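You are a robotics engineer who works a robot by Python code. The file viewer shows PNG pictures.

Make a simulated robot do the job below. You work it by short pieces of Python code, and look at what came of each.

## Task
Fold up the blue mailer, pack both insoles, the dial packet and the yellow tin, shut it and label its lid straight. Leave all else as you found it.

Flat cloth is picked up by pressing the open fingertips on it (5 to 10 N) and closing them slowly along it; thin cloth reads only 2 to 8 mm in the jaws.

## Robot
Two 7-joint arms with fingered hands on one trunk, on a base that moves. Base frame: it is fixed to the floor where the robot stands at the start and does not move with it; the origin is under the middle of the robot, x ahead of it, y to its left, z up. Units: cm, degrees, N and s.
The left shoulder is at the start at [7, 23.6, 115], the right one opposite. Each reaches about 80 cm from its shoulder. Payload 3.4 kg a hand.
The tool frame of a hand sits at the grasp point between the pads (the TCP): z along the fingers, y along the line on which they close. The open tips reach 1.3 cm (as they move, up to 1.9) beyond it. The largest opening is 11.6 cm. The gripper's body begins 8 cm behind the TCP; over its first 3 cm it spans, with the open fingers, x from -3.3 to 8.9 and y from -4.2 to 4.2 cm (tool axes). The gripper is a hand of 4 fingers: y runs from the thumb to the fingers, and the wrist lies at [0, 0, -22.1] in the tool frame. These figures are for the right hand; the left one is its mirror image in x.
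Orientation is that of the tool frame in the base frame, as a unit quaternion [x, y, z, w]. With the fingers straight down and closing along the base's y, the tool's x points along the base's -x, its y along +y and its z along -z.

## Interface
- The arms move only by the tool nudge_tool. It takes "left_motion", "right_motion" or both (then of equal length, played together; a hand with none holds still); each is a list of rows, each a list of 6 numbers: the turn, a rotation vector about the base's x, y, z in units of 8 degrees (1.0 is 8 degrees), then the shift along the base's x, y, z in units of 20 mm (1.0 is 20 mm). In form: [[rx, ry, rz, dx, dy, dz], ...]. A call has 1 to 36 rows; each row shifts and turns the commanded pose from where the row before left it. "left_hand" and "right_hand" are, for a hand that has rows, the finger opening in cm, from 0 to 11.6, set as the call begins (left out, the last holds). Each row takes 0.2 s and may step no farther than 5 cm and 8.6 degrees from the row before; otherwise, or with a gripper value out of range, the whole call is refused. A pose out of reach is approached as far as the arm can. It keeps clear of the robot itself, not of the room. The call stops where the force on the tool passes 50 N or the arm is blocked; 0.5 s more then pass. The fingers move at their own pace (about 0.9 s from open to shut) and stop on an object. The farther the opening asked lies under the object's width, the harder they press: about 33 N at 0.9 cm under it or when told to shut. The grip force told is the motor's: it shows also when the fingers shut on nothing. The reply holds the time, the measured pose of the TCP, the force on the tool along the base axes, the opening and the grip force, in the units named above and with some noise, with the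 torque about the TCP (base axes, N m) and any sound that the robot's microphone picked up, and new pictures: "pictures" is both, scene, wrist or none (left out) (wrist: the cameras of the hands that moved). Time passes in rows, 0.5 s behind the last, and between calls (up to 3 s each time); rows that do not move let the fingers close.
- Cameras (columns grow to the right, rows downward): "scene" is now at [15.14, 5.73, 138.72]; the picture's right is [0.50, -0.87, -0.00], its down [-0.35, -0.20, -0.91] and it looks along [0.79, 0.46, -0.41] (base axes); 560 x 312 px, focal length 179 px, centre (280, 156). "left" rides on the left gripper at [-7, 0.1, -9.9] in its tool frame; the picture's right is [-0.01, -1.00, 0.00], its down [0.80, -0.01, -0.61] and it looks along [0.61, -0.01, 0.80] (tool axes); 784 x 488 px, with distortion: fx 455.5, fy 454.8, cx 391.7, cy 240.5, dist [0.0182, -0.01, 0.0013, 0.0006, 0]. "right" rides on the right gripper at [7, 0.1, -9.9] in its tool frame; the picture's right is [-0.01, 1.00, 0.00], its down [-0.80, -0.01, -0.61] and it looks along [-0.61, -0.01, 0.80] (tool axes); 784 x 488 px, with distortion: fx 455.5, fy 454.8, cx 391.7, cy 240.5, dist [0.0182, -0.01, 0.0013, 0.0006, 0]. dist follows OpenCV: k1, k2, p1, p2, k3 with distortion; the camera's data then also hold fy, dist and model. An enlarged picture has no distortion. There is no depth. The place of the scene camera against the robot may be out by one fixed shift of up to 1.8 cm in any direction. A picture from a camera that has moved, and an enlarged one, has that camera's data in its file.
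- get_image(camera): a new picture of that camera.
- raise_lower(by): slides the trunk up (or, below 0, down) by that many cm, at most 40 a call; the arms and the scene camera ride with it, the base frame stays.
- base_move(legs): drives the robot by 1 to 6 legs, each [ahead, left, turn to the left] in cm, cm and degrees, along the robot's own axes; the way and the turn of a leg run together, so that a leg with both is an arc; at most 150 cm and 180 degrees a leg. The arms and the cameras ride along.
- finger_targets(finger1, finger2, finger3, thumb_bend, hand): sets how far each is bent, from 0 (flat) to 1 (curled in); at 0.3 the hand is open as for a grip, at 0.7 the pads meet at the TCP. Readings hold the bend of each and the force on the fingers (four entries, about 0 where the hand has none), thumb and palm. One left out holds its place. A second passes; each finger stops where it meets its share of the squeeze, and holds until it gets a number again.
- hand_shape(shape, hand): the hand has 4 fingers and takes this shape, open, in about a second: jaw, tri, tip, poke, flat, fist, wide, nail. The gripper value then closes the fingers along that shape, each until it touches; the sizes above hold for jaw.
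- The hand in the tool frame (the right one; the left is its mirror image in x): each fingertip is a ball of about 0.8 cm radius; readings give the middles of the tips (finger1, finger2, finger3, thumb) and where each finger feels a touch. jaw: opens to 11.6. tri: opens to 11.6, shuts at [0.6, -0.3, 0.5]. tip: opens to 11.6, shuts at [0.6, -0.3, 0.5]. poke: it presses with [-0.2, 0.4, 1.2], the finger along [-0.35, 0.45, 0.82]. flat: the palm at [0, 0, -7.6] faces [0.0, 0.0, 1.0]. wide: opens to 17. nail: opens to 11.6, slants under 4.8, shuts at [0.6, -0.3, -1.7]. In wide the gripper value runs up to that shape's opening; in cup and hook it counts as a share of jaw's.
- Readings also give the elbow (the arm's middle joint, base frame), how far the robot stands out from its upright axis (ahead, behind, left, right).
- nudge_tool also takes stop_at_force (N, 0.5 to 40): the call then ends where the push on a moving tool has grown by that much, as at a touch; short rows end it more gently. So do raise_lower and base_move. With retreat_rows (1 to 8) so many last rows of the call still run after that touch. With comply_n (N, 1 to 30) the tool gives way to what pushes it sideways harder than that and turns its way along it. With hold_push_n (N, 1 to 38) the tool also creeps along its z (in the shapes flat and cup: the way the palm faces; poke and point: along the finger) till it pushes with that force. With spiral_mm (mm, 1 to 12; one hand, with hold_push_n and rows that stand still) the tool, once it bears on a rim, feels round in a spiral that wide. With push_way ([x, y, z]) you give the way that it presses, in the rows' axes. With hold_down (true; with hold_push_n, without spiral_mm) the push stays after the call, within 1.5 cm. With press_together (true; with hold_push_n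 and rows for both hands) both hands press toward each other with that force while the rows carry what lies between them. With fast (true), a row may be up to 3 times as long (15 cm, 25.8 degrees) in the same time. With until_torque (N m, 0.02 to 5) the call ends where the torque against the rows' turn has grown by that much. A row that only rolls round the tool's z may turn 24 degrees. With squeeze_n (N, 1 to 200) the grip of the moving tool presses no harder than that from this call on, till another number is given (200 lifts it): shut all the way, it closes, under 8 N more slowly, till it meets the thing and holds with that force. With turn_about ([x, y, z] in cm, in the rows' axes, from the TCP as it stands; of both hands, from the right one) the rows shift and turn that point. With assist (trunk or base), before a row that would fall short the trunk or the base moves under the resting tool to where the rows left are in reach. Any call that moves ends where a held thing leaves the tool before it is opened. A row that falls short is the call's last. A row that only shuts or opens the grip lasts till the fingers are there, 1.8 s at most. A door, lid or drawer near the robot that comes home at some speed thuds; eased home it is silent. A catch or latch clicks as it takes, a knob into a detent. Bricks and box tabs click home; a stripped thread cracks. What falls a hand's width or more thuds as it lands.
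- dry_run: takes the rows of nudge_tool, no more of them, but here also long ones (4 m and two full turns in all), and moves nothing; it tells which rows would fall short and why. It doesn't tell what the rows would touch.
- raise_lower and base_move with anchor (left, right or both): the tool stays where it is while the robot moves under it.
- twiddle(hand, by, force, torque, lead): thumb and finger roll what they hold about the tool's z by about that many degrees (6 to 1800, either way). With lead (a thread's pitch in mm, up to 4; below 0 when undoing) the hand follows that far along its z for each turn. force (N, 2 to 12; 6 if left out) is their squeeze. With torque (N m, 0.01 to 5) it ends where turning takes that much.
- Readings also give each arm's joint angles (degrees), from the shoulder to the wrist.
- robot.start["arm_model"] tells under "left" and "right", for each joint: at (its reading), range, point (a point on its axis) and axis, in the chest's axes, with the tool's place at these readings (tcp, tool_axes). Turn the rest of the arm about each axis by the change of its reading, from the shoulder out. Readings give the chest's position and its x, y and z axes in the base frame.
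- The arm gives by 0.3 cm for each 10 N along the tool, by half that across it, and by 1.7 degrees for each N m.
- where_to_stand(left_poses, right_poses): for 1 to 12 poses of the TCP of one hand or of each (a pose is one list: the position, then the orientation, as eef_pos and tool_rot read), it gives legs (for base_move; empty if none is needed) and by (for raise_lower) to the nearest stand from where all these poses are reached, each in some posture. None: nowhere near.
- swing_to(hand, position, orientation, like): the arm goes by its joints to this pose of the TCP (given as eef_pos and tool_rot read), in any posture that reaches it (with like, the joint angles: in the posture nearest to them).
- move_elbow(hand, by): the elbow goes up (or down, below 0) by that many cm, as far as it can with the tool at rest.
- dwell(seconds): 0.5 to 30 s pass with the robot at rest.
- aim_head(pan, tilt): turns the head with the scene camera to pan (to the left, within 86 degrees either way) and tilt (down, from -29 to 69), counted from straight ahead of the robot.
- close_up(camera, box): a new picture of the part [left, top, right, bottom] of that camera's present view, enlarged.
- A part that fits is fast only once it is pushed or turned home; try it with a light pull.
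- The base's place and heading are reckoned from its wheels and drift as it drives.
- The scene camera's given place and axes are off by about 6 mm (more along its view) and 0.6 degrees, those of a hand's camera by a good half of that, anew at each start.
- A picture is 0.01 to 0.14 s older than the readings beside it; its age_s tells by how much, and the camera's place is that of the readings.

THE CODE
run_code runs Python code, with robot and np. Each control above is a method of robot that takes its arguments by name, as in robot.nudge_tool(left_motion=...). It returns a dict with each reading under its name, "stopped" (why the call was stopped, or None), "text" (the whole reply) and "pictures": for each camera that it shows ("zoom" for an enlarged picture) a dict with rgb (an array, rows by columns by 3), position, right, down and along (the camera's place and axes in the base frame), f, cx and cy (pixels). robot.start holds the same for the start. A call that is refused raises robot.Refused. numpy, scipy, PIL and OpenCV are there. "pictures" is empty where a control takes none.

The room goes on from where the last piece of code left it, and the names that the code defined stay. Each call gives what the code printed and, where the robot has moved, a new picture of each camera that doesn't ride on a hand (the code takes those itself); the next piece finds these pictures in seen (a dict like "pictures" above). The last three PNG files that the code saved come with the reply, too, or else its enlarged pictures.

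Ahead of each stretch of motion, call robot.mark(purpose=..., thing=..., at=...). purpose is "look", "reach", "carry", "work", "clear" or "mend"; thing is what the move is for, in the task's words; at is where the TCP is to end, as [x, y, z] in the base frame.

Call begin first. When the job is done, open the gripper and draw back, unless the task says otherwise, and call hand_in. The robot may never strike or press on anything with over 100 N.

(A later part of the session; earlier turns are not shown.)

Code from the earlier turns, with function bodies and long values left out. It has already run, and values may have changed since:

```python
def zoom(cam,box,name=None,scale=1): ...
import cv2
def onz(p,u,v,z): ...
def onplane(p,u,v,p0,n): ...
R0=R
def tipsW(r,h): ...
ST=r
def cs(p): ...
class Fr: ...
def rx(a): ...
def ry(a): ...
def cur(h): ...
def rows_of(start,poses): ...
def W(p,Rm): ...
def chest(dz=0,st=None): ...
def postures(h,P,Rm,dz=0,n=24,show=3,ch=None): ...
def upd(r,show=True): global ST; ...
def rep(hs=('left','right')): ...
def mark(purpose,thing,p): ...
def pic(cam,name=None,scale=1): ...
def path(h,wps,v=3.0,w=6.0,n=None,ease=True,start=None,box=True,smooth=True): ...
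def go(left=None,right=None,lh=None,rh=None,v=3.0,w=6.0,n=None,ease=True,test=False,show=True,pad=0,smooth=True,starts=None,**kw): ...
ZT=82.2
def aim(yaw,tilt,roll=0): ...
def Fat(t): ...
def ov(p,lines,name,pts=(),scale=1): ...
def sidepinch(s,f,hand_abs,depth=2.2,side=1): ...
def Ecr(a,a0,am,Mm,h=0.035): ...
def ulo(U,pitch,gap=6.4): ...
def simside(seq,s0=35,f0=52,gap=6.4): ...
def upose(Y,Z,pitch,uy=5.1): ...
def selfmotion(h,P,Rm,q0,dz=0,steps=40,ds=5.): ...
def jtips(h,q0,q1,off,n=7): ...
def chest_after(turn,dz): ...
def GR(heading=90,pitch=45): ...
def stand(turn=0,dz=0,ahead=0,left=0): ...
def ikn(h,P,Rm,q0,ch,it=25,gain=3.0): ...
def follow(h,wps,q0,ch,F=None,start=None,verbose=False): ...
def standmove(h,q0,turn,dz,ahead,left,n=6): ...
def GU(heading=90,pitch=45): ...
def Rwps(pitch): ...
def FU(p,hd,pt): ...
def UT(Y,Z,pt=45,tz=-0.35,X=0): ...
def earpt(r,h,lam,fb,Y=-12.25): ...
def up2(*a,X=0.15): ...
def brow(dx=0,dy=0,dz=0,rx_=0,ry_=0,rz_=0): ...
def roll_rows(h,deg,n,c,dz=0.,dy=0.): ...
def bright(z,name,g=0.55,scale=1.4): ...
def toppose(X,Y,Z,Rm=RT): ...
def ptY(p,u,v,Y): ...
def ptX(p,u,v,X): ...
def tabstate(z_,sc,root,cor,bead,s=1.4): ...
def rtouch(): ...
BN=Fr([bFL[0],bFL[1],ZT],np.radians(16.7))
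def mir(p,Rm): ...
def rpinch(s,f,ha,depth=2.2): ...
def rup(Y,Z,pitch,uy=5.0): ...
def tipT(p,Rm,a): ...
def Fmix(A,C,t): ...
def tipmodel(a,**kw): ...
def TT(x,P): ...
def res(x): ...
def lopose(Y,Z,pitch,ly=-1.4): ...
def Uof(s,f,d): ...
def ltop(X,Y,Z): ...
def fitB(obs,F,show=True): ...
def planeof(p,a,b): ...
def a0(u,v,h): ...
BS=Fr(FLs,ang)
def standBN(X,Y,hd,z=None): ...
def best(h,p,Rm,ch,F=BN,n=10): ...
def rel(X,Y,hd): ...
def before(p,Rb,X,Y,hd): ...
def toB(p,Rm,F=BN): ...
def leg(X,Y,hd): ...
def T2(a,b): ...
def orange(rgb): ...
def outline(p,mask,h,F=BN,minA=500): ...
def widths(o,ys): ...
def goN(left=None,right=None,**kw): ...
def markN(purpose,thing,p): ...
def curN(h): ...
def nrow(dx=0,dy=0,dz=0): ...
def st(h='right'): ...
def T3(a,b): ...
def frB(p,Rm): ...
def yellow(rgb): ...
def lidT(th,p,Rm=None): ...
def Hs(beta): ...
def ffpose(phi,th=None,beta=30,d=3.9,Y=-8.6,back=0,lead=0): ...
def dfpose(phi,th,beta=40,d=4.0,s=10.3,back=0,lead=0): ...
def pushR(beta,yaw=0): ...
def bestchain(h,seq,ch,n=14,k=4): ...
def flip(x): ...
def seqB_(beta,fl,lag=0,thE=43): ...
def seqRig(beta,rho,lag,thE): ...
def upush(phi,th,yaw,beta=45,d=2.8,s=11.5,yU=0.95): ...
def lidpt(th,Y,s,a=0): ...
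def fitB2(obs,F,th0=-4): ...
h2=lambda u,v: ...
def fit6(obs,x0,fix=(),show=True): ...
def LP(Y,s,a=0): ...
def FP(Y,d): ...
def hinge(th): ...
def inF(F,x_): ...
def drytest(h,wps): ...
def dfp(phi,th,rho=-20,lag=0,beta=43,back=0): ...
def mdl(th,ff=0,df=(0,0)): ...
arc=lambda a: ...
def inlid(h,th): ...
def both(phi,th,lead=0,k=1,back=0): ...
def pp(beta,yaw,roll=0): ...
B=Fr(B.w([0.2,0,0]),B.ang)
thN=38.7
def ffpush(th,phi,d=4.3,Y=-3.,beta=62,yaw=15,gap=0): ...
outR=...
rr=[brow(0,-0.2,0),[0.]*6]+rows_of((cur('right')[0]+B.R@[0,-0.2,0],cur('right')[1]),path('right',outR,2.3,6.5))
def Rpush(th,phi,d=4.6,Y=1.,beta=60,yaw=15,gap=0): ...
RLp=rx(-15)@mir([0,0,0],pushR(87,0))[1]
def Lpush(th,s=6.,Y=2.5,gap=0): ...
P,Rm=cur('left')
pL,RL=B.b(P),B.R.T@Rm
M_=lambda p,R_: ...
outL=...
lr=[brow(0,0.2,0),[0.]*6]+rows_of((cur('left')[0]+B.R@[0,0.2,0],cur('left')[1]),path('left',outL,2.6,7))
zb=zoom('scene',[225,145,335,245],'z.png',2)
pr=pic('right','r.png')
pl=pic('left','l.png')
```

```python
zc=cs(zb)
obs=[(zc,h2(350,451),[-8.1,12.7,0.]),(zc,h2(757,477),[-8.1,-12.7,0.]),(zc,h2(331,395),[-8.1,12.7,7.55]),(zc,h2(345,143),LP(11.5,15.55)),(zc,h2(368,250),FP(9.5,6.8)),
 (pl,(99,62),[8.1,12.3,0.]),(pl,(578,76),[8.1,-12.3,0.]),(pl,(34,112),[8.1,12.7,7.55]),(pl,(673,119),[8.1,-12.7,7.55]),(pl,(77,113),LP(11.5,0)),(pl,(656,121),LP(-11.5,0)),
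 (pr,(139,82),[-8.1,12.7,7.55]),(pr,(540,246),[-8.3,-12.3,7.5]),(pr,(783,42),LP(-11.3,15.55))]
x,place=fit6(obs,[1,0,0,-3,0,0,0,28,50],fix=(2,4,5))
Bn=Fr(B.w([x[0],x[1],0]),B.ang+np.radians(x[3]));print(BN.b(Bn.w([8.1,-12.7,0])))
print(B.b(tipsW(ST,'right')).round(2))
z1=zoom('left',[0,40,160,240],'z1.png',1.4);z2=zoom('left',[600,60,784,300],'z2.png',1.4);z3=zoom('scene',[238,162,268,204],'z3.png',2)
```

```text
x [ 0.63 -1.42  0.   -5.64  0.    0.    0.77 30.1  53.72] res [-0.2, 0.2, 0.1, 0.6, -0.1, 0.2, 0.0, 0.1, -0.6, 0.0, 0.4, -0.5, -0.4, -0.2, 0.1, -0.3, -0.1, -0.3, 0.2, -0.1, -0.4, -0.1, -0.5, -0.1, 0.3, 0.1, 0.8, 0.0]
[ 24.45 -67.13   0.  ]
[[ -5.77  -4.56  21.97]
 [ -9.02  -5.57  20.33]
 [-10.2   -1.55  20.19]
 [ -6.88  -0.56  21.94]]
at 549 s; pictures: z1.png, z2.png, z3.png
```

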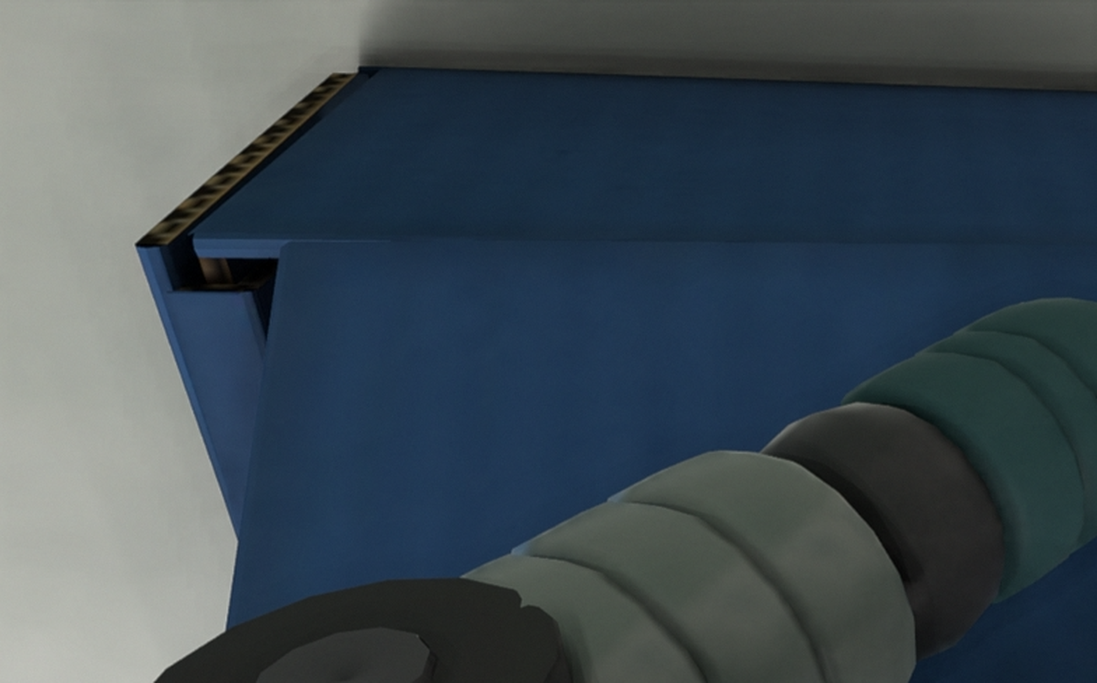

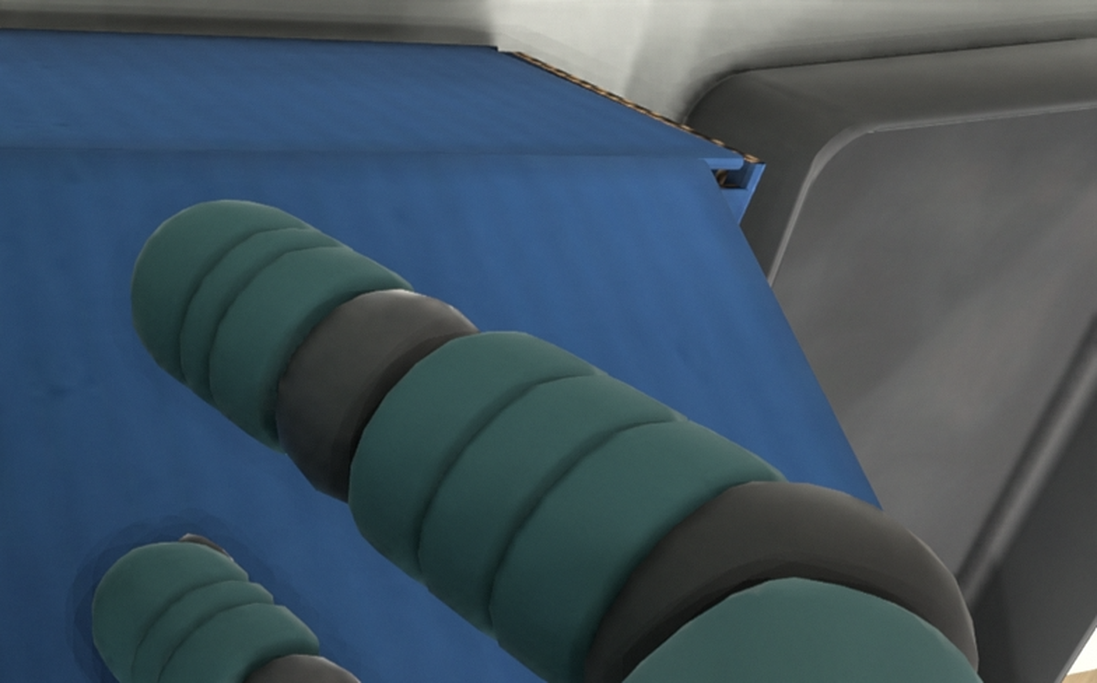

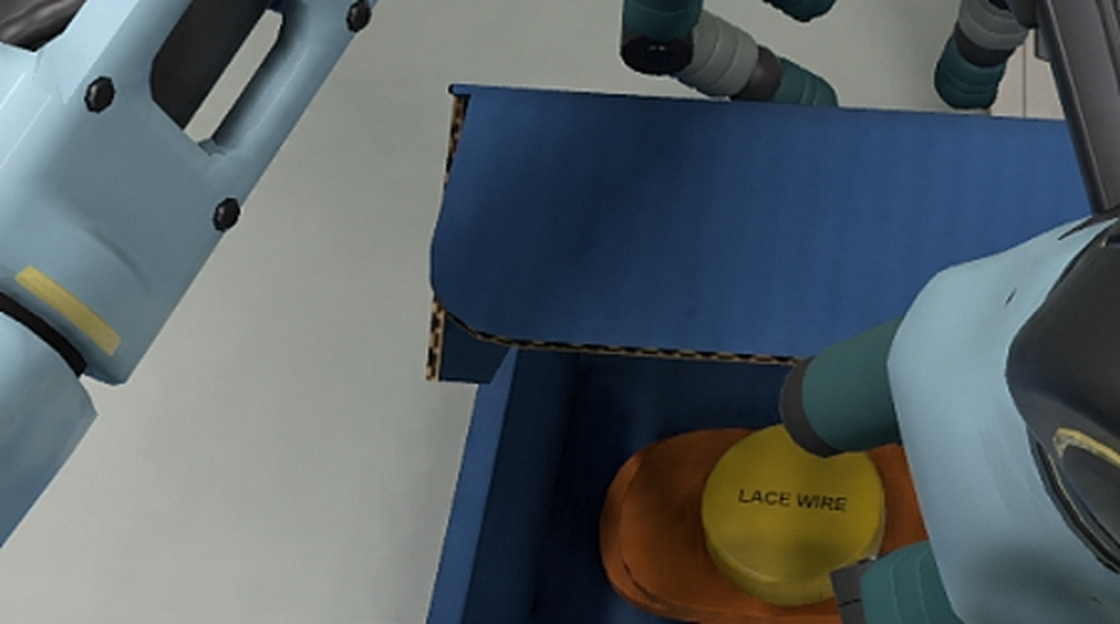

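```python
B=Bn;thN=x[6]+x[7]
z3c=cs(z3);n_=ry(-thN)@np.array([1.,0,0])
for uv in ((432,380),(490,382)):
    q_=B.b(onplane(z3c,uv[0]/2,uv[1]/2,B.w(lidT(thN,[-6.3,0,0])),B.R@n_));print((ry(thN)@(q_-hinge(0))).round(2))
print('lid edge',B.b(onplane(z3c,458/2,98/2,B.w(lidT(thN,[0,0,0])),B.R@n_)).round(2))
for h in ('left','right'): print(((B.b(tipsW(ST,h))-hinge(0))@ry(-thN)).round(2))
print(Lpush(thN)[0],B.b(cur('left')[0]),Rpush(thN,53,5.6,-3)[0],B.b(cur('right')[0]))
```

```text
[-6.3  13.75  4.99]
[-6.3   8.47 22.57]
lid edge [ 0.72 11.68 19.69]
[[4.18 4.76 4.84]
 [0.77 4.46 6.65]
 [1.64 0.27 7.26]
 [4.77 0.72 5.58]]
[[-4.65 -3.76 19.52]
 [-8.18 -5.08 19.72]
 [-9.6  -1.2  20.4 ]
 [-5.95  0.12 20.26]]
[ 7.6   0.61 14.34] [ 7.25  2.64 14.73] [-7.55 -2.52 21.98] [-8.61 -2.52 21.54]
at 549 s; pictures: none, as the robot has not moved
```

```python
def Lpush(th,s=6.3,Y=1.0,gap=0):
    c=lidT(th,[0.85+gap,Y,s]);return c-RLp@np.array([1.9,2.1,0.45]),RLp
Lw=[Lpush(33,6.6,1.8),Lpush(40,6.4),Lpush(47),Lpush(56)]
Rw=[Rpush(33,61,5.5,-2.2,yaw=18),Rpush(40,72,4.9,-1.5,yaw=18),Rpush(47,87,4.6,-1.5,yaw=18),Rpush(56,103,4.6,-1.5,yaw=18)]
def sync(Lw,Rw,ns):
    lr,rr=[],[];a,b=cur('left'),cur('right')
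    for l_,r_,n in zip(Lw,Rw,ns):
        lr+=rows_of(a,path('left',[l_],n=n,ease=False,start=a));a=W(*l_)
        rr+=rows_of(b,path('right',[r_],n=n,ease=False,start=b));b=W(*r_)
    return lr,rr
lr,rr=sync(Lw,Rw,(3,3,3,4))
print(robot.dry_run(left_motion=lr,right_motion=rr)['text'][:200])
mark('work','blue mailer: front flap',Rw[-1][0])
upd(robot.nudge_tool(left_motion=lr,right_motion=rr,right_hand=0.4))
zb=zoom('scene',[225,145,335,245],'z.png',2);pr=pic('right','r.png');pl=pic('left','l.png')
```

```text
every row is in reach
left fingertips at the last pose, as now bent (base frame): [[59.3, 63.6, 94.3], [55.6, 62.8, 94.1], [56.4, 58.8, 95.1], [60.0, 59.5, 95.3]]
right fingertips at the last pose, as
t 550.7 stopped: stopped in row 9 (right hand): the held thing left the tool; the commanded pose is now the measured one | chest z 130.63
left tcp [ 6.14 -0.85 13.92] z [ 0.05 -0.26 -0.96] y [-0.    0.97 -0.26] F [ 0.77 -0.76 -0.4 ] gap 2.61 grip 0.0 ff [0.1, 0.1, 0.0, 0.0, 0.0, 0.0] q [ 48.  -9. -30.  55.  29. -92. 118.]
right tcp [-9.27 -1.09 17.05] z [ 0.47  0.16 -0.87] y [ 0.32 -0.95 -0.  ] F [-0.28  0.16  1.2 ] gap 0.3 grip 0.1 ff [2.1, 0.0, 0.0, 0.0, 0.0, 0.0] q [  12.   11.  -49.  124.   -1. -100.  127.]
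   > right_touch: [[1.43, 0.87, 1.39], -, -, -]
   > left joints allow a turn about the tool's z of: [300.0, -60.0]
   > right joints allow a turn about the tool's z of: [60.0, -360.0]
   > stopped in row 9 (right hand): the held thing left the tool; the commanded pose is now the measured one
at 551 s; pictures: scene, z.png, r.png, l.png
```

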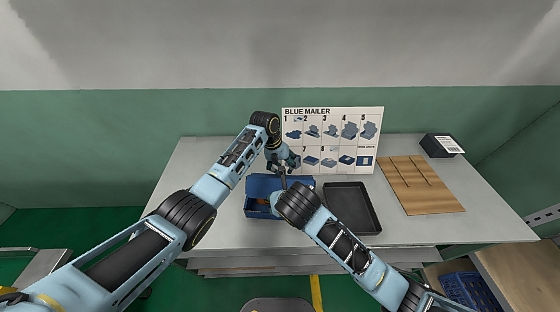

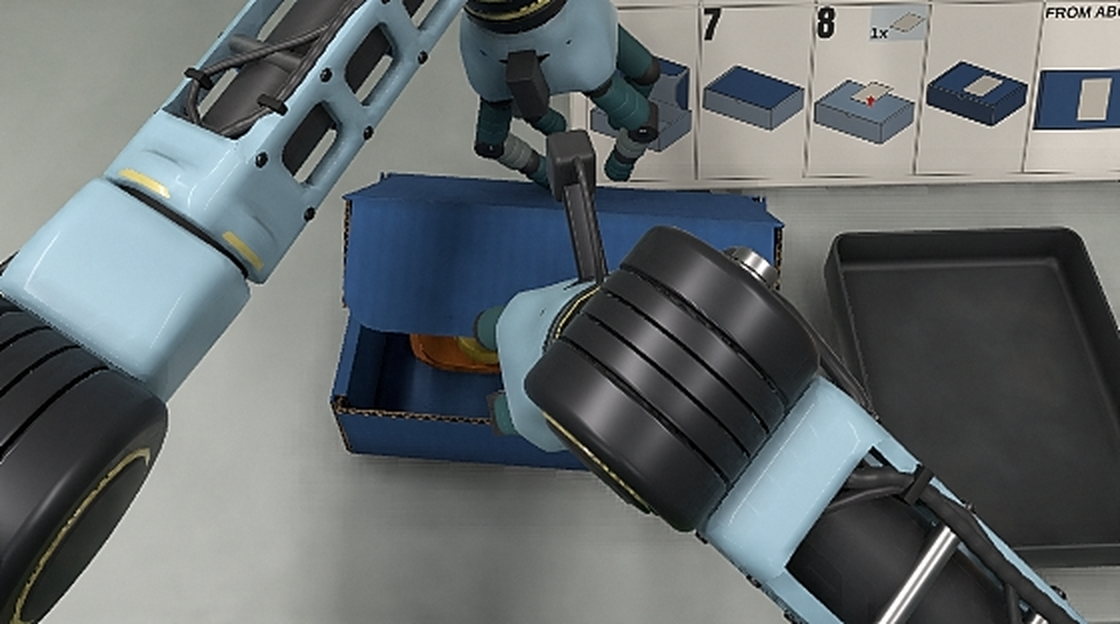

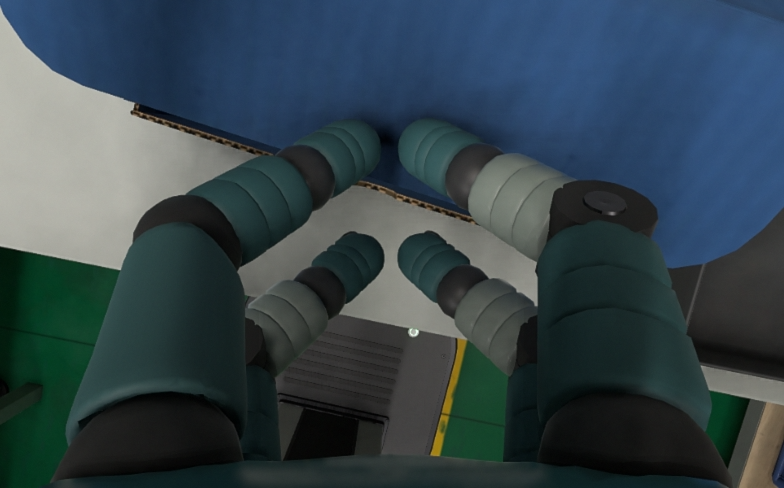

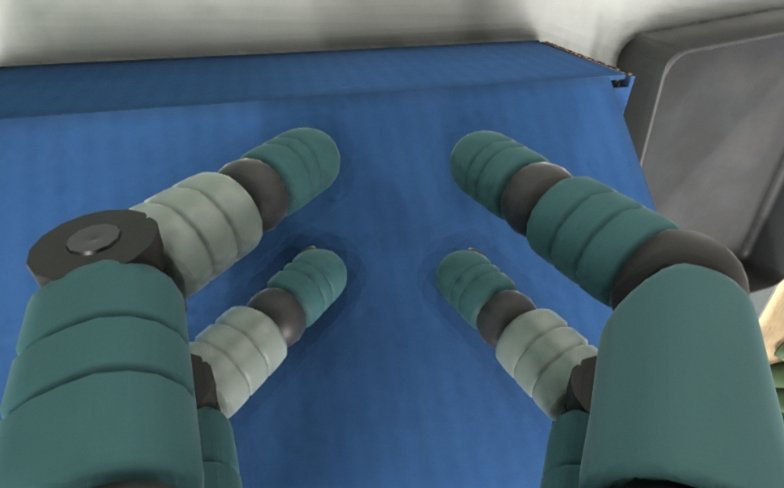

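```python
zc=cs(zb)
obs=[(zc,h2(350,454),[-8.1,12.7,0.]),(zc,h2(332,398),[-8.1,12.7,7.55]),(zc,h2(343,197),LP(11.5,15.55)),(zc,h2(783,224),LP(-11.5,15.55)),(zc,h2(385,175),LP(11.5,0)),(zc,h2(380,330),FP(9.5,6.8)),
 (pl,(538,41),[8.1,-12.3,0.]),(pl,(635,77),[8.1,-12.7,7.55]),(pl,(611,80),LP(-11.5,0)),(pr,(131,113),[-8.3,12.3,7.5]),(pr,(90,88),FP(9.5,6.8)),(pr,(680,267),FP(-9.5,6.8))]
x,place=fit6(obs,[0,0,0,0,0,0,0,45,70],fix=(2,4,5))
thN=x[6]+x[7]
for h in ('left','right'): print(((B.b(tipsW(ST,h))-hinge(0)-[x[0],0,0])@ry(-thN)).round(2))
r=robot.dwell(seconds=0.6) if False else None
print(np.array(ST['right_wrist_torque'])@B.R*100)
```

```text
x [-0.4  -0.38  0.   -0.12  0.    0.   -0.55 40.78 86.74] res [0.1, 0.3, 0.1, 0.4, 0.2, 0.0, 0.4, 0.2, 1.3, 0.2, -0.3, 0.1, -0.2, -0.1, 0.1, -0.1, 0.0, -0.1, -0.2, -0.3, -0.6, -0.7, -0.1, -0.1]
[[ 3.98  1.08  3.79]
 [ 0.81  0.91  6.1 ]
 [ 1.59 -3.06  6.89]
 [ 4.42 -2.95  4.7 ]]
[[-4.83 -1.4  17.26]
 [-8.43 -2.5  17.65]
 [-8.84 -0.6  18.05]
 [-5.34  0.42 17.51]]
[-3.33 -1.39  1.  ]
at 551 s; pictures: none, as the robot has not moved
```

```python
B=Fr(B.w([x[0],x[1],0]),B.ang+np.radians(x[3]))
Lw=[Lpush(48,6.3,1.0),Lpush(56,6.3,1.0)]
Rw=[Rpush(48,95,4.8,-1.4,yaw=18),Rpush(56,105,4.6,-1.4,yaw=18)]
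lr,rr=sync(Lw,Rw,(4,4))
upd(robot.nudge_tool(left_motion=lr,right_motion=rr))
zb=zoom('scene',[225,145,335,245],'z.png',2);pr=pic('right','r.png');pl=pic('left','l.png')
ov(pr,mdl(56,105,(90,90)),'ro.png');ov(cs(zb),mdl(56,105,(90,90)),'zo.png',scale=2)
```

```text
t 553.2 stopped: None | chest z 130.69
left tcp [ 5.2  -0.93 13.16] z [ 0.06 -0.26 -0.96] y [ 0.    0.97 -0.26] F [2.76 1.1  3.2 ] gap 2.62 grip 0.0 ff [0.0, 3.8, 0.2, 0.0, 0.1, 0.1] q [ 44.  -8. -31.  60.  28. -92. 119.]
right tcp [-9.47 -1.09 11.76] z [ 0.48  0.15 -0.86] y [ 0.31 -0.95 -0.  ] F [-3.4   0.35  1.  ] gap 0.33 grip 0.0 ff [3.5, 0.1, 0.0, 0.0, 0.0, 0.1] q [  8.  15. -51. 120.  -4. -90. 130.]
   > left_touch: [-, [2.31, 2.19, 1.37], -, -]
   > right_touch: [[2.25, 1.11, 1.38], -, -, -]
   > left joints allow a turn about the tool's z of: [300.0, -60.0]
   > right joints allow a turn about the tool's z of: [60.0, -360.0]
at 553 s; pictures: scene, l.png, ro.png, zo.png
```

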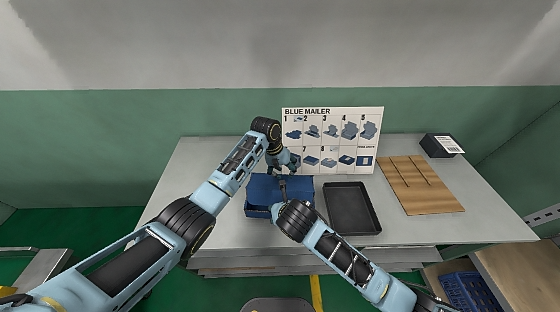

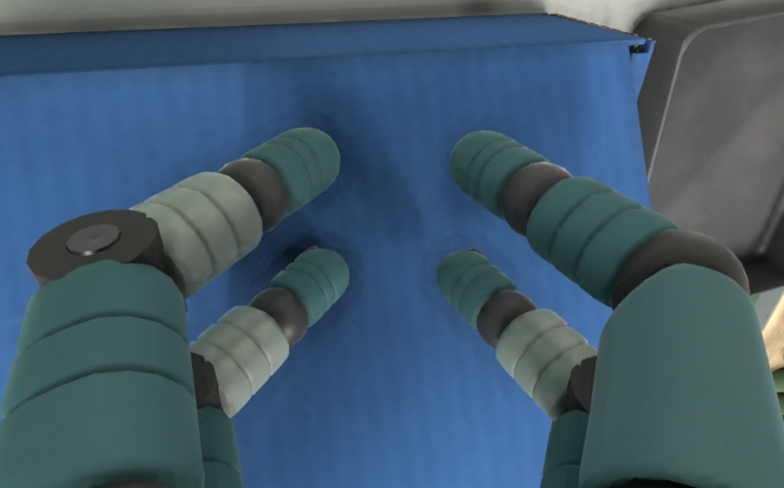

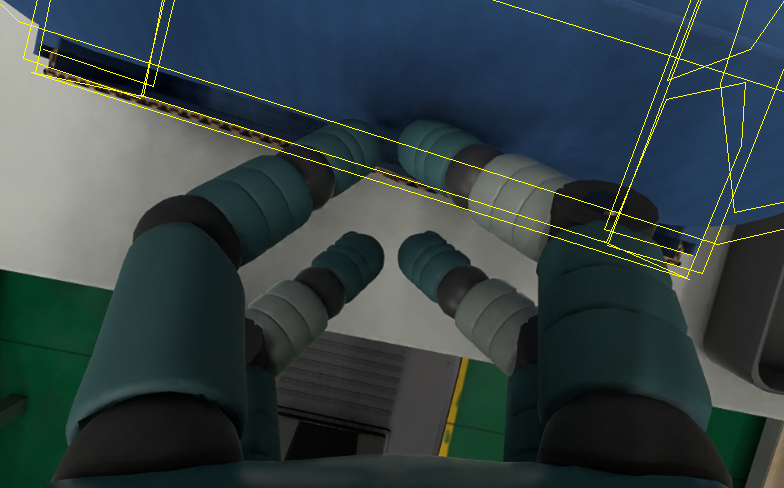

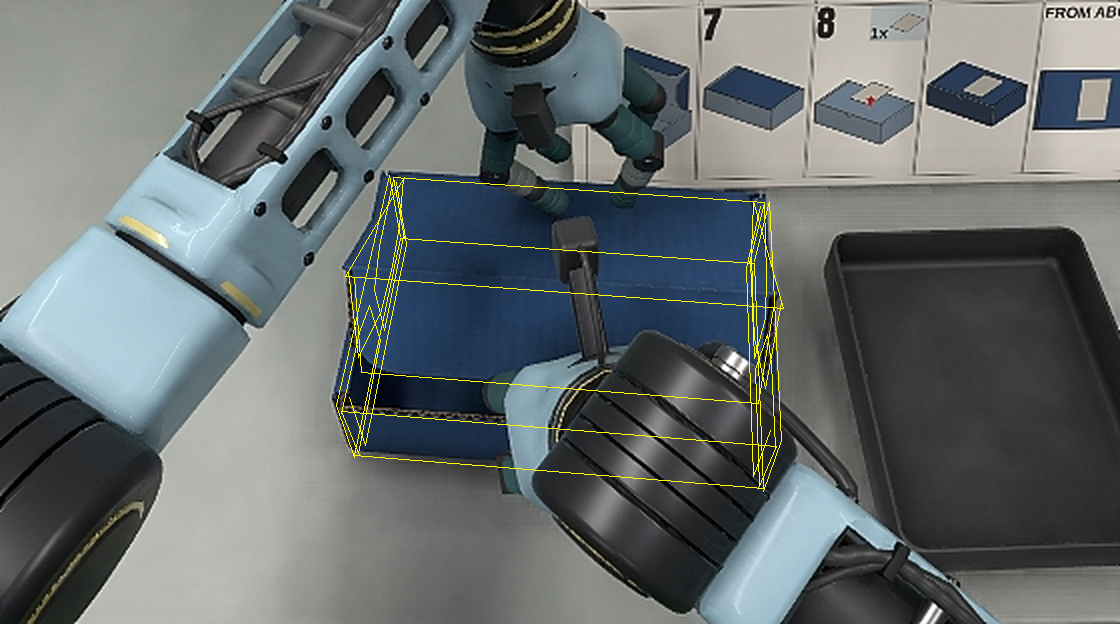

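```python
Lw=[Lpush(63),Lpush(69),Lpush(75)]
Rw=[Rpush(62,105.5,4.6,-1.4,yaw=18),Rpush(68,104,4.4,-1.4,yaw=18),Rpush(73.5,100,3.4,-1.4,yaw=18)]
lr,rr=sync(Lw,Rw,(3,3,3))
upd(robot.nudge_tool(left_motion=lr,right_motion=rr));print(B.b(tipsW(ST,'right')).round(2))
zb=zoom('scene',[225,145,335,245],'z.png',2);pr=pic('right','r.png')
```

```text
t 555.7 stopped: None | chest z 130.69
left tcp [ 4.06 -0.9  11.33] z [ 0.05 -0.26 -0.97] y [ 0.    0.97 -0.26] F [ 4.57 -0.07  6.5 ] gap 2.63 grip 0.0 ff [0.0, 7.6, 0.1, 0.1, 0.0, 0.0] q [ 41.  -7. -32.  62.  27. -92. 119.]
right tcp [-10.4   -1.15   8.16] z [ 0.47  0.15 -0.87] y [ 0.31 -0.95 -0.  ] F [-4.12 -0.23 -1.6 ] gap 0.34 grip 0.2 ff [3.0, 0.1, 0.1, 0.0, 0.1, 0.0] q [  4.  16. -52. 116.  -6. -84. 132.]
   > left_touch: [-, [2.26, 2.09, 1.48], -, -]
   > right_touch: [[2.28, 1.21, 1.43], -, -, -]
   > left joints allow a turn about the tool's z of: [300.0, -60.0]
   > right joints allow a turn about the tool's z of: [60.0, -360.0]
[[ -8.3   -1.65   8.67]
 [-11.44  -2.54   6.74]
 [-11.99  -0.64   6.78]
 [ -8.95   0.36   8.63]]
at 556 s; pictures: scene, z.png, r.png
```

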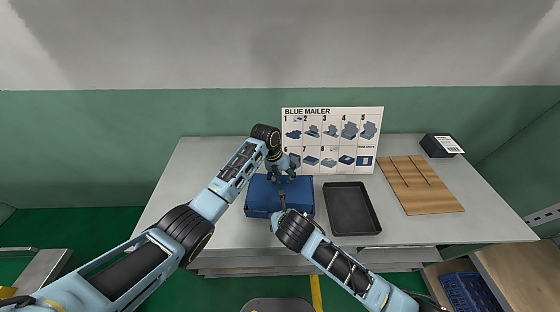

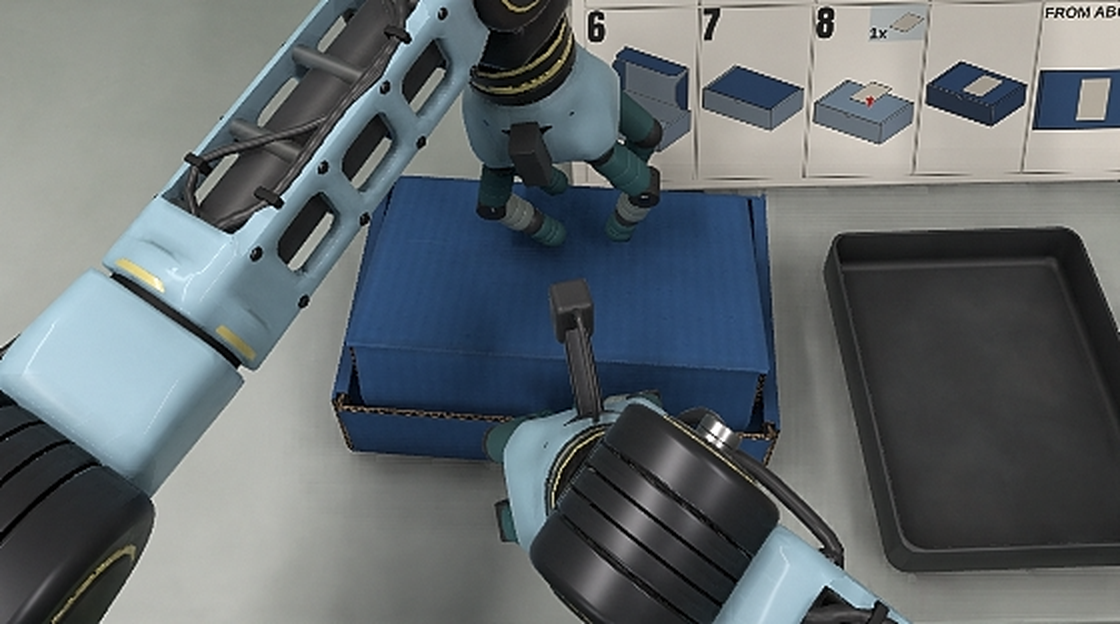

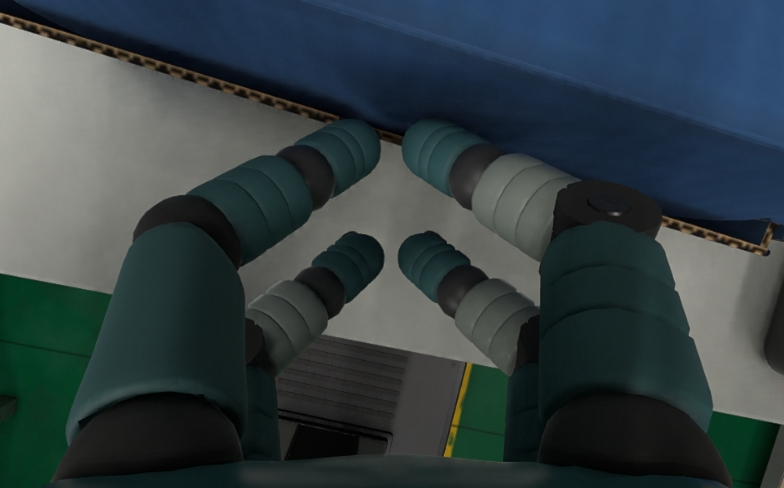

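```python
P,Rm=cur('right');pR,RR=B.b(P),B.R.T@Rm
mark('work','blue mailer: lid',Lpush(91)[0])
Lw=[Lpush(77),Lpush(83),Lpush(89)]
Rw=[(pR+[-1.5,0,0.2],RR),(pR+[-3,-4,2],RR),(pR+[-2.5,-11,5],RR)]
lr,rr=sync(Lw,Rw,(2,3,4))
upd(robot.nudge_tool(left_motion=lr,right_motion=rr),False);rep(('left',))
upd(robot.nudge_tool(left_motion=[brow(0,0,-0.2)]*5,stop_at_force=10),False);rep(('left',));print(B.b(tipsW(ST,'left')).round(2))
zb=zoom('scene',[225,155,335,235],'z.png',2);pr=pic('right','r.png');pl=pic('left','l.png')
```

```text
t 558.2 stopped: None | chest z 130.55
left tcp [ 3.47 -0.84  9.54] z [ 0.05 -0.25 -0.97] y [ 0.    0.97 -0.25] F [ 1.81 -0.14  5.7 ] gap 2.64 grip 0.1 ff [0.1, 5.6, 0.0, 0.0, 0.1, 0.1] q [ 39.  -7. -32.  62.  27. -90. 119.]
   > left_touch: [-, [2.26, 2.52, 1.44], -, -]
   > left joints allow a turn about the tool's z of: [310.0, -60.0]
   > right joints allow a turn about the tool's z of: [80.0, -360.0]
t 559.8 stopped: stopped in row 5 (left hand): the force on the tool changed by as much as was asked; the commanded pose now lies on the row's line, as far along as the tool got | chest z 130.53
left tcp [ 3.37 -0.71  9.24] z [ 0.04 -0.25 -0.97] y [ 0.    0.97 -0.25] F [1.17 0.79 3.8 ] gap 2.61 grip 0.1 ff [0.1, 4.0, 0.0, 0.0, 0.0, 0.1] q [ 39.  -7. -32.  61.  27. -89. 118.]
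   > left_touch: [-, [2.21, 2.41, 1.36], -, -]
   > left joints allow a turn about the tool's z of: [300.0, -60.0]
   > stopped in row 5 (left hand): the force on the tool changed by as much as was asked; the commanded pose now lies on the row's line, as far along as the tool got
[[ 5.31  1.1   8.41]
 [ 1.5   1.24  8.16]
 [ 1.53 -2.91  9.19]
 [ 5.11 -2.82  9.34]]
at 560 s; pictures: scene, z.png, r.png, l.png
```

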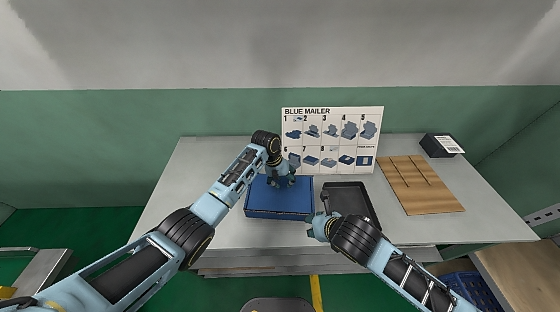

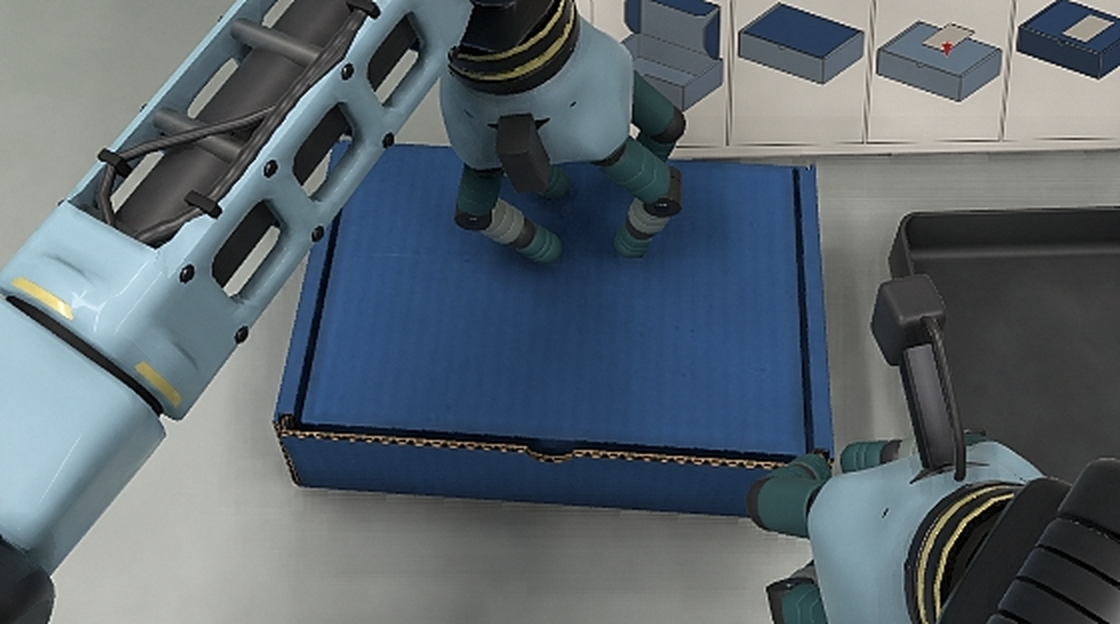

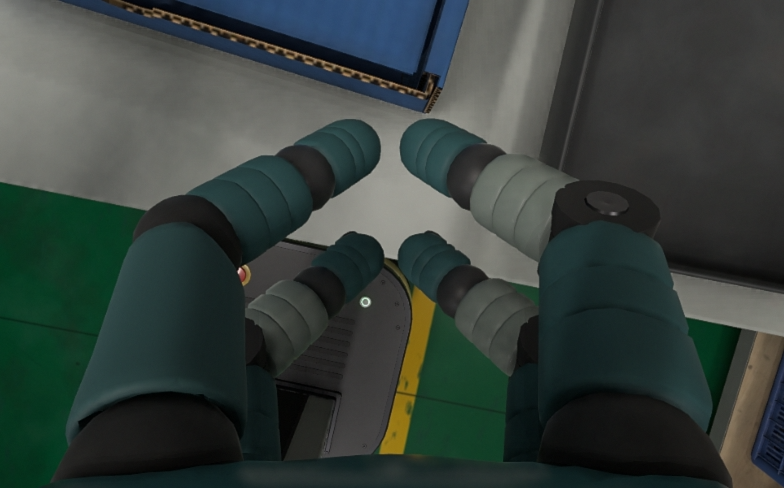

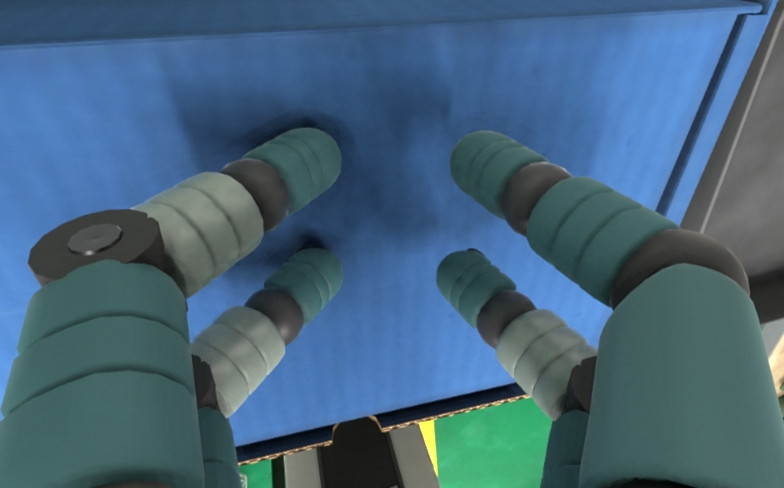

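```python
P,Rm=cur('left');pL,RL=B.b(P),B.R.T@Rm
mark('clear','blue mailer',pL+[-8,22,10])
go(left=[(pL+[0,0.3,2],RL),(pL+[-2,7,7],RL),(pL+[-8,22,10],RL)],v=3.2,show=False);rep(('left',))
zb=zoom('scene',[225,160,335,230],'z.png',2)
zcard=zoom('scene',[332,146,382,174],'z1.png',2)
zlab=zoom('scene',[412,126,474,162],'z2.png',2)
```

```text
t 563.4 stopped: None | chest z 130.6
left tcp [-4.76 21.26 19.03] z [ 0.05 -0.26 -0.96] y [-0.    0.97 -0.26] F [-0.09 -1.    0.2 ] gap 2.63 grip 0.0 ff [0.1, 0.0, 0.0, 0.1, 0.0, 0.0] q [  29.   37.  -25.  106.   60. -103.  122.]
   > left joints allow a turn about the tool's z of: [300.0, -60.0]
at 563 s; pictures: scene, z.png, z1.png, z2.png
```

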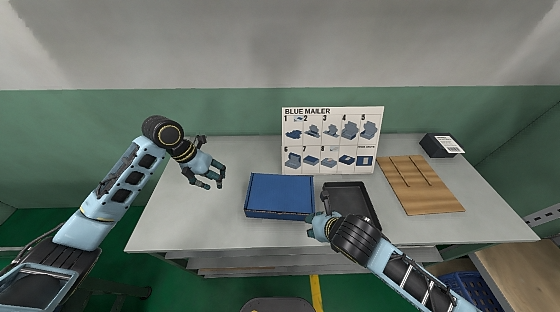

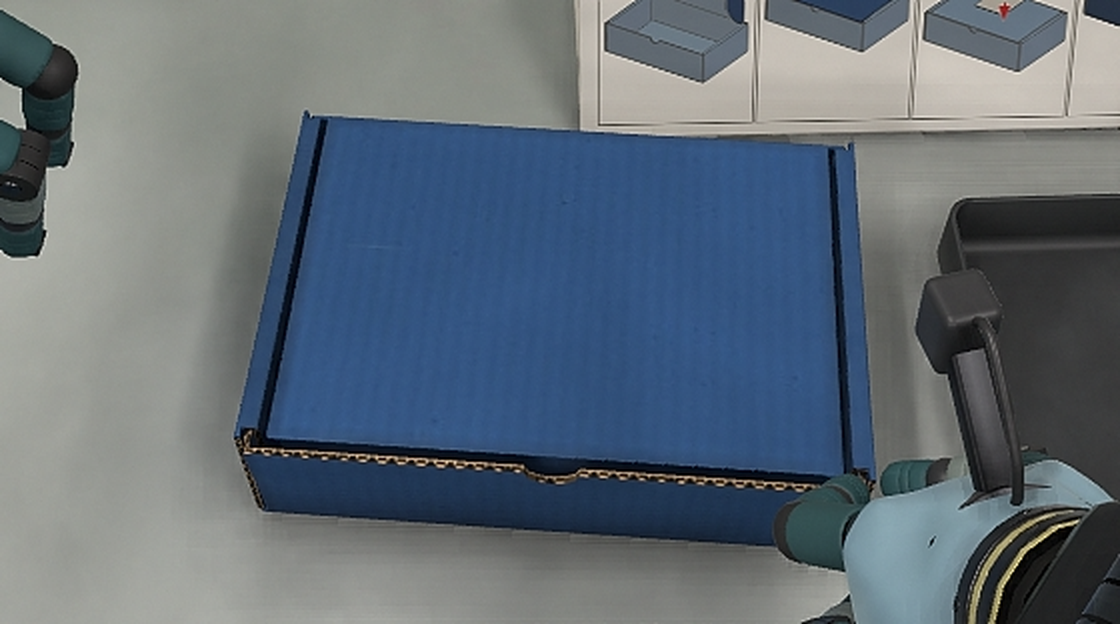

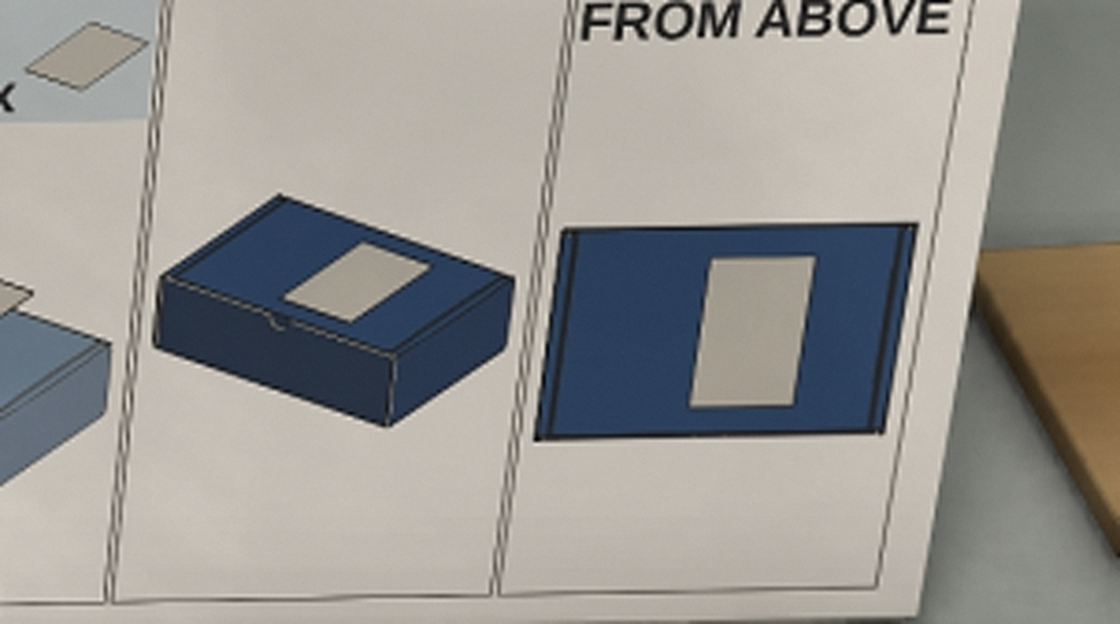

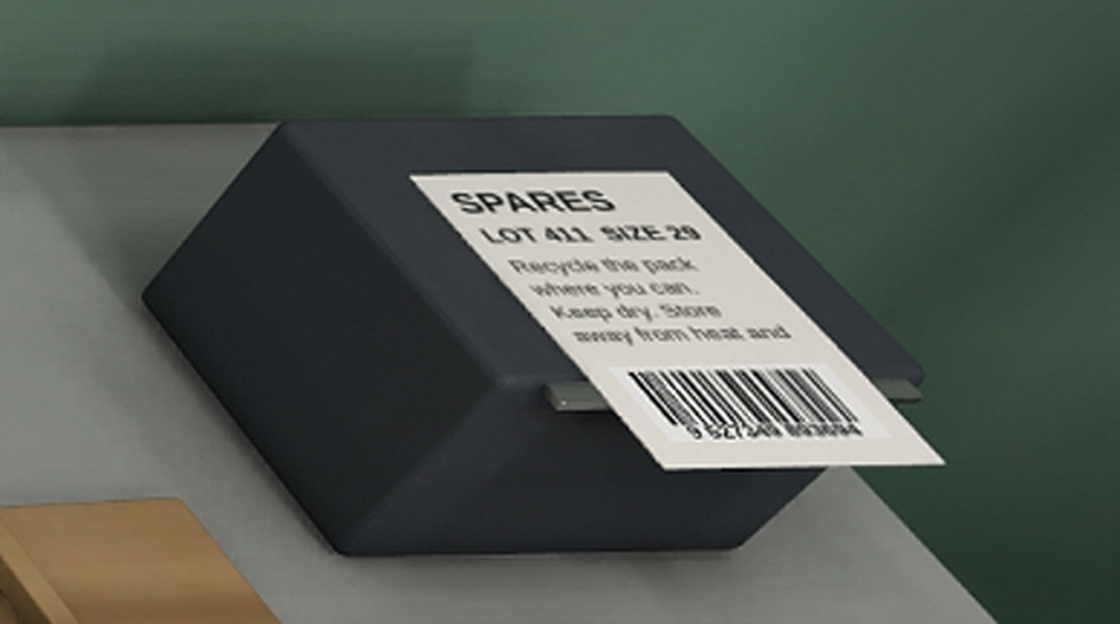

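```python
Hm=cv2.getPerspectiveTransform(np.float32([(563,229),(917,224),(881,432),(535,440)]),np.float32([(8.1,12.7),(8.1,-12.7),(-8.1,-12.7),(-8.1,12.7)]))
lab=cv2.perspectiveTransform(np.float32([[(711,257),(816,256),(793,405),(690,407)]]),Hm)[0];print(lab.round(2),lab.mean(0))
zc=cs(zlab)
fl=BN.b(onz(zc,343/2,555/2,ZT-0.2));fr_=BN.b(onz(zc,740/2,549/2,ZT-0.2));bl=BN.b(onz(zc,142/2,298/2,ZT-0.2));print(fl.round(1),fr_.round(1),bl.round(1))
for nm,uv,pl0,ax in (('top FL',(497,385),fl,0),('top FL',(497,385),fl,1),('top FR',(925,380),fr_,0),('top BL',(282,122),bl,1)):
    print(nm,BN.b(onplane(zc,uv[0]/2,uv[1]/2,BN.w(pl0),BN.R[:,ax])).round(2))
for h in (6.5,7.0,7.5):
    c=np.array([BN.b(onz(zc,u/2,v/2,ZT+h)) for u,v in ((409,175),(667,172),(945,463),(664,469),(556,410),(922,400))]);print(h,c[:,:2].round(2).tolist(),np.linalg.norm(c[0]-c[3]).round(2),np.linalg.norm(c[2]-c[3]).round(2))
zc=cs(zb)
obs=[(zc,h2(263,511),[-8.1,12.7,0.]),(zc,h2(234,437),[-8.1,12.7,7.55]),(zc,h2(304,112),[8.1,12.7,7.55]),(zc,h2(854,143),[8.1,-12.7,7.55]),(zc,h2(875,481),[-8.1,-12.7,7.55]),(zc,h2(268,436),LP(11.5,15.6)),(zc,h2(842,472),LP(-11.5,15.6)),(zc,h2(327,117),LP(11.5,0)),(zc,h2(830,148),LP(-11.5,0))]
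x,place=fit6(obs,[0,0,0,0,0,0,0,90,90],fix=(2,4,5,6,8))
B=Fr(B.w([x[0],x[1],0]),B.ang+np.radians(x[3]));print(BN.b(B.o),np.degrees(B.ang-BN.ang))
```

```text
[[ 5.82  1.85]
 [ 5.77 -5.73]
 [-5.79 -5.82]
 [-5.77  1.74]] [ 0.01 -1.99]
[  40.1 -129.9   -0.2] [  40.1 -141.7   -0.2] [  50.8 -129.9   -0.2]
top FL [  40.07 -129.72    6.88]
top FL [  40.25 -129.95    6.7 ]
top FR [  40.1  -141.7     6.83]
top BL [  50.86 -129.87    7.01]
6.5 [[49.03, -132.92], [49.04, -140.64], [37.32, -140.51], [37.23, -132.76], [39.46, -131.23], [39.66, -141.56]] 11.8 7.75
7.0 [[48.48, -132.26], [48.49, -139.92], [36.87, -139.79], [36.78, -132.1], [38.99, -130.58], [39.19, -140.83]] 11.71 7.69
7.5 [[47.93, -131.61], [47.94, -139.2], [36.41, -139.07], [36.33, -131.45], [38.52, -129.94], [38.72, -140.11]] 11.61 7.62
x [ 0.38  0.3   0.    0.67  0.    0.    0.   91.97 90.  ] res [-0.1, 0.2, 0.0, 0.0, 0.1, -0.0, -0.0, 0.0, 0.0, 0.0, -0.0, -0.0, 0.0, 0.1, 0.2, -0.1, -0.1, -0.2]
[ 17.62 -53.77   0.  ] -5.122279251232888
at 563 s; pictures: none, as the robot has not moved
```

```python
for Yp in (-148,-151,-154):
    print(Yp,[BS.b(onplane(R0,u,v,BS.w([0,Yp,0]),BS.R[:,1])).round(1).tolist() for u,v in ((122,0),(366,420),(380,130),(377,450))])
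print('bench corner in start frame',BS.b(onz(R0,377,264,ZT)).round(1))
def Lab(beta,yaw=0): return aim(yaw,90-beta,0)
pick=np.array([37.8,-136,7.0])
for X,Y,hd in ((-29,-98,0),(-29,-103,0),(-29,-95,10)):
    ch=standBN(X,Y,hd);pre=pick-Lab(22)[:,2]*12
    o=postures('right',BN.w(pre),BN.wR(Lab(22)),n=14,show=0,ch=ch);print(X,Y,hd)
    for m,q,pts in o[:4]:
        q2,e,pts2=ikn('right',BN.w(pick),BN.wR(Lab(22)),q,ch,it=60);print('   ',round(m),np.round(q),BN.b(pts[3]).round(0),'->',np.round(q2),round(e,1),BN.b(pts2[3]).round(0))
print(ST['right_joint angles'])
for b in (25,40): postures('right',B.w([-5.2,-2,9.6]),B.wR(Lab(b)),n=14,show=4,ch=chest())
```

```text
-148 [[-27.2, -148.0, 11.6], [1.8, -148.0, 13.0], [1.8, -148.0, -39.1], [4.4, -148.0, 13.9]]
-151 [[-27.2, -151.0, 6.2], [9.6, -151.0, 7.9], [9.5, -151.0, -58.1], [12.9, -151.0, 9.1]]
-154 [[-27.2, -154.0, 0.7], [17.3, -154.0, 2.9], [17.3, -154.0, -77.1], [21.3, -154.0, 4.3]]
bench corner in start frame [  -1.9 -146.2    0. ]
-29 -98 0
    47 [ -9.  48. -15.  97. -18. -17.  67.] [ -22. -142.   29.] -> [ 22.  34. -30.  59. -17.  -4.  61.] 0.0 [ -11. -136.   28.]
    47 [-12.  28.   3.  97.  27. -18.   2.] [ -24. -135.   24.] -> [ 20.  29. -20.  59.  36.  -5.  -1.] 0.0 [ -11. -134.   26.]
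    47 [-11.  44. -10.  97.  -7. -16.  51.] [ -23. -140.   28.] -> [ 22.  33. -28.  59.  -5.  -4.  47.] 0.0 [ -11. -136.   27.]
    47 [-12.  37.  -4.  97.  10. -16.  27.] [ -24. -138.   26.] -> [ 21.  31. -24.  59.  14.  -4.  25.] 0.0 [ -11. -135.   27.]
-29 -103 0
    43 [  2.  56. -36. 101. -32. -29.  90.] [ -19. -149.   32.] -> [ 24.  34. -40.  64. -35. -13.  85.] 0.0 [ -10. -141.   28.]
    43 [-11.  26.  -3. 101.   4. -21.  22.] [ -24. -139.   24.] -> [ 17.  22. -16.  64.   6.  -9.  21.] 0.0 [ -12. -136.   25.]
    39 [-11.  16.   4. 101.  19. -23.  -3.] [ -24. -135.   22.] -> [ 16.  17.  -8.  64.  23. -11.  -4.] 0.0 [ -12. -135.   24.]
    21 [ 24.  65. -65. 101. 143.  36. -70.] [ -15. -151.   36.] -> [ 35.  41. -64.  64. 136.  20. -68.] 0.0 [  -8. -143.   31.]
-29 -95 10
    41 [-15.  83. -36. 100. 123.  35. -37.] [ -12. -144.   43.] -> [  9.  51. -28.  65. 105.   8. -45.] 0.0 [  -9. -137.   31.]
    40 [  7.  85. -60. 100. 124.  38. -34.] [ -11. -144.   44.] -> [ 20.  58. -52.  65. 108.  17. -33.] 0.0 [  -7. -138.   34.]
    40 [  50.   85. -106.  100.  124.   40.  -31.] [ -10. -143.   45.] -> [ 48.  62. -97.  65. 118.  29. -19.] 0.0 [  -3. -138.   38.]
    34 [-32.  75. -13. 100. -58. -29. 136.] [ -15. -144.   41.] -> [  6.  46. -18.  65. -67.  -3. 119.] 0.0 [ -10. -135.   29.]
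[-5.3, 37.9, -39.1, 140.0, 5.8, -85.2, 130.7]
   right margin 32 [ -5.   9. -53. 102. -59. -62.  73.] elbow [-42. -28.  21.] wrist [-25.  -2.  19.]
   right margin 29 [ 30.  22. -90. 102. -35. -86.  97.] elbow [-27. -32.  26.] wrist [-25.  -2.  19.]
   right margin 24 [ 22.  21. -81. 102. 140.  82. -89.] elbow [-30. -32.  24.] wrist [-25.  -2.  19.]
   right margin 23 [-16.  -0. -42. 102. -67. -50.  66.] elbow [-47. -24.  22.] wrist [-25.  -2.  19.]
   right margin 33 [ 17.  19. -67. 108. -25. -82.  74.] elbow [-32. -31.  23.] wrist [-22.  -2.  24.]
   right margin 31 [ 23.  21. -74. 108. -21. -84.  80.] elbow [-29. -32.  24.] wrist [-22.  -2.  24.]
   right margin 26 [  50.   22. -100.  108.   -3.  -89.  102.] elbow [-21. -32.  31.] wrist [-22.  -2.  24.]
   right margin 22 [  -2.    7.  -49.  108.  142.   71. -123.] elbow [-40. -26.  21.] wrist [-22.  -2.  24.]
at 563 s; pictures: none, as the robot has not moved
```

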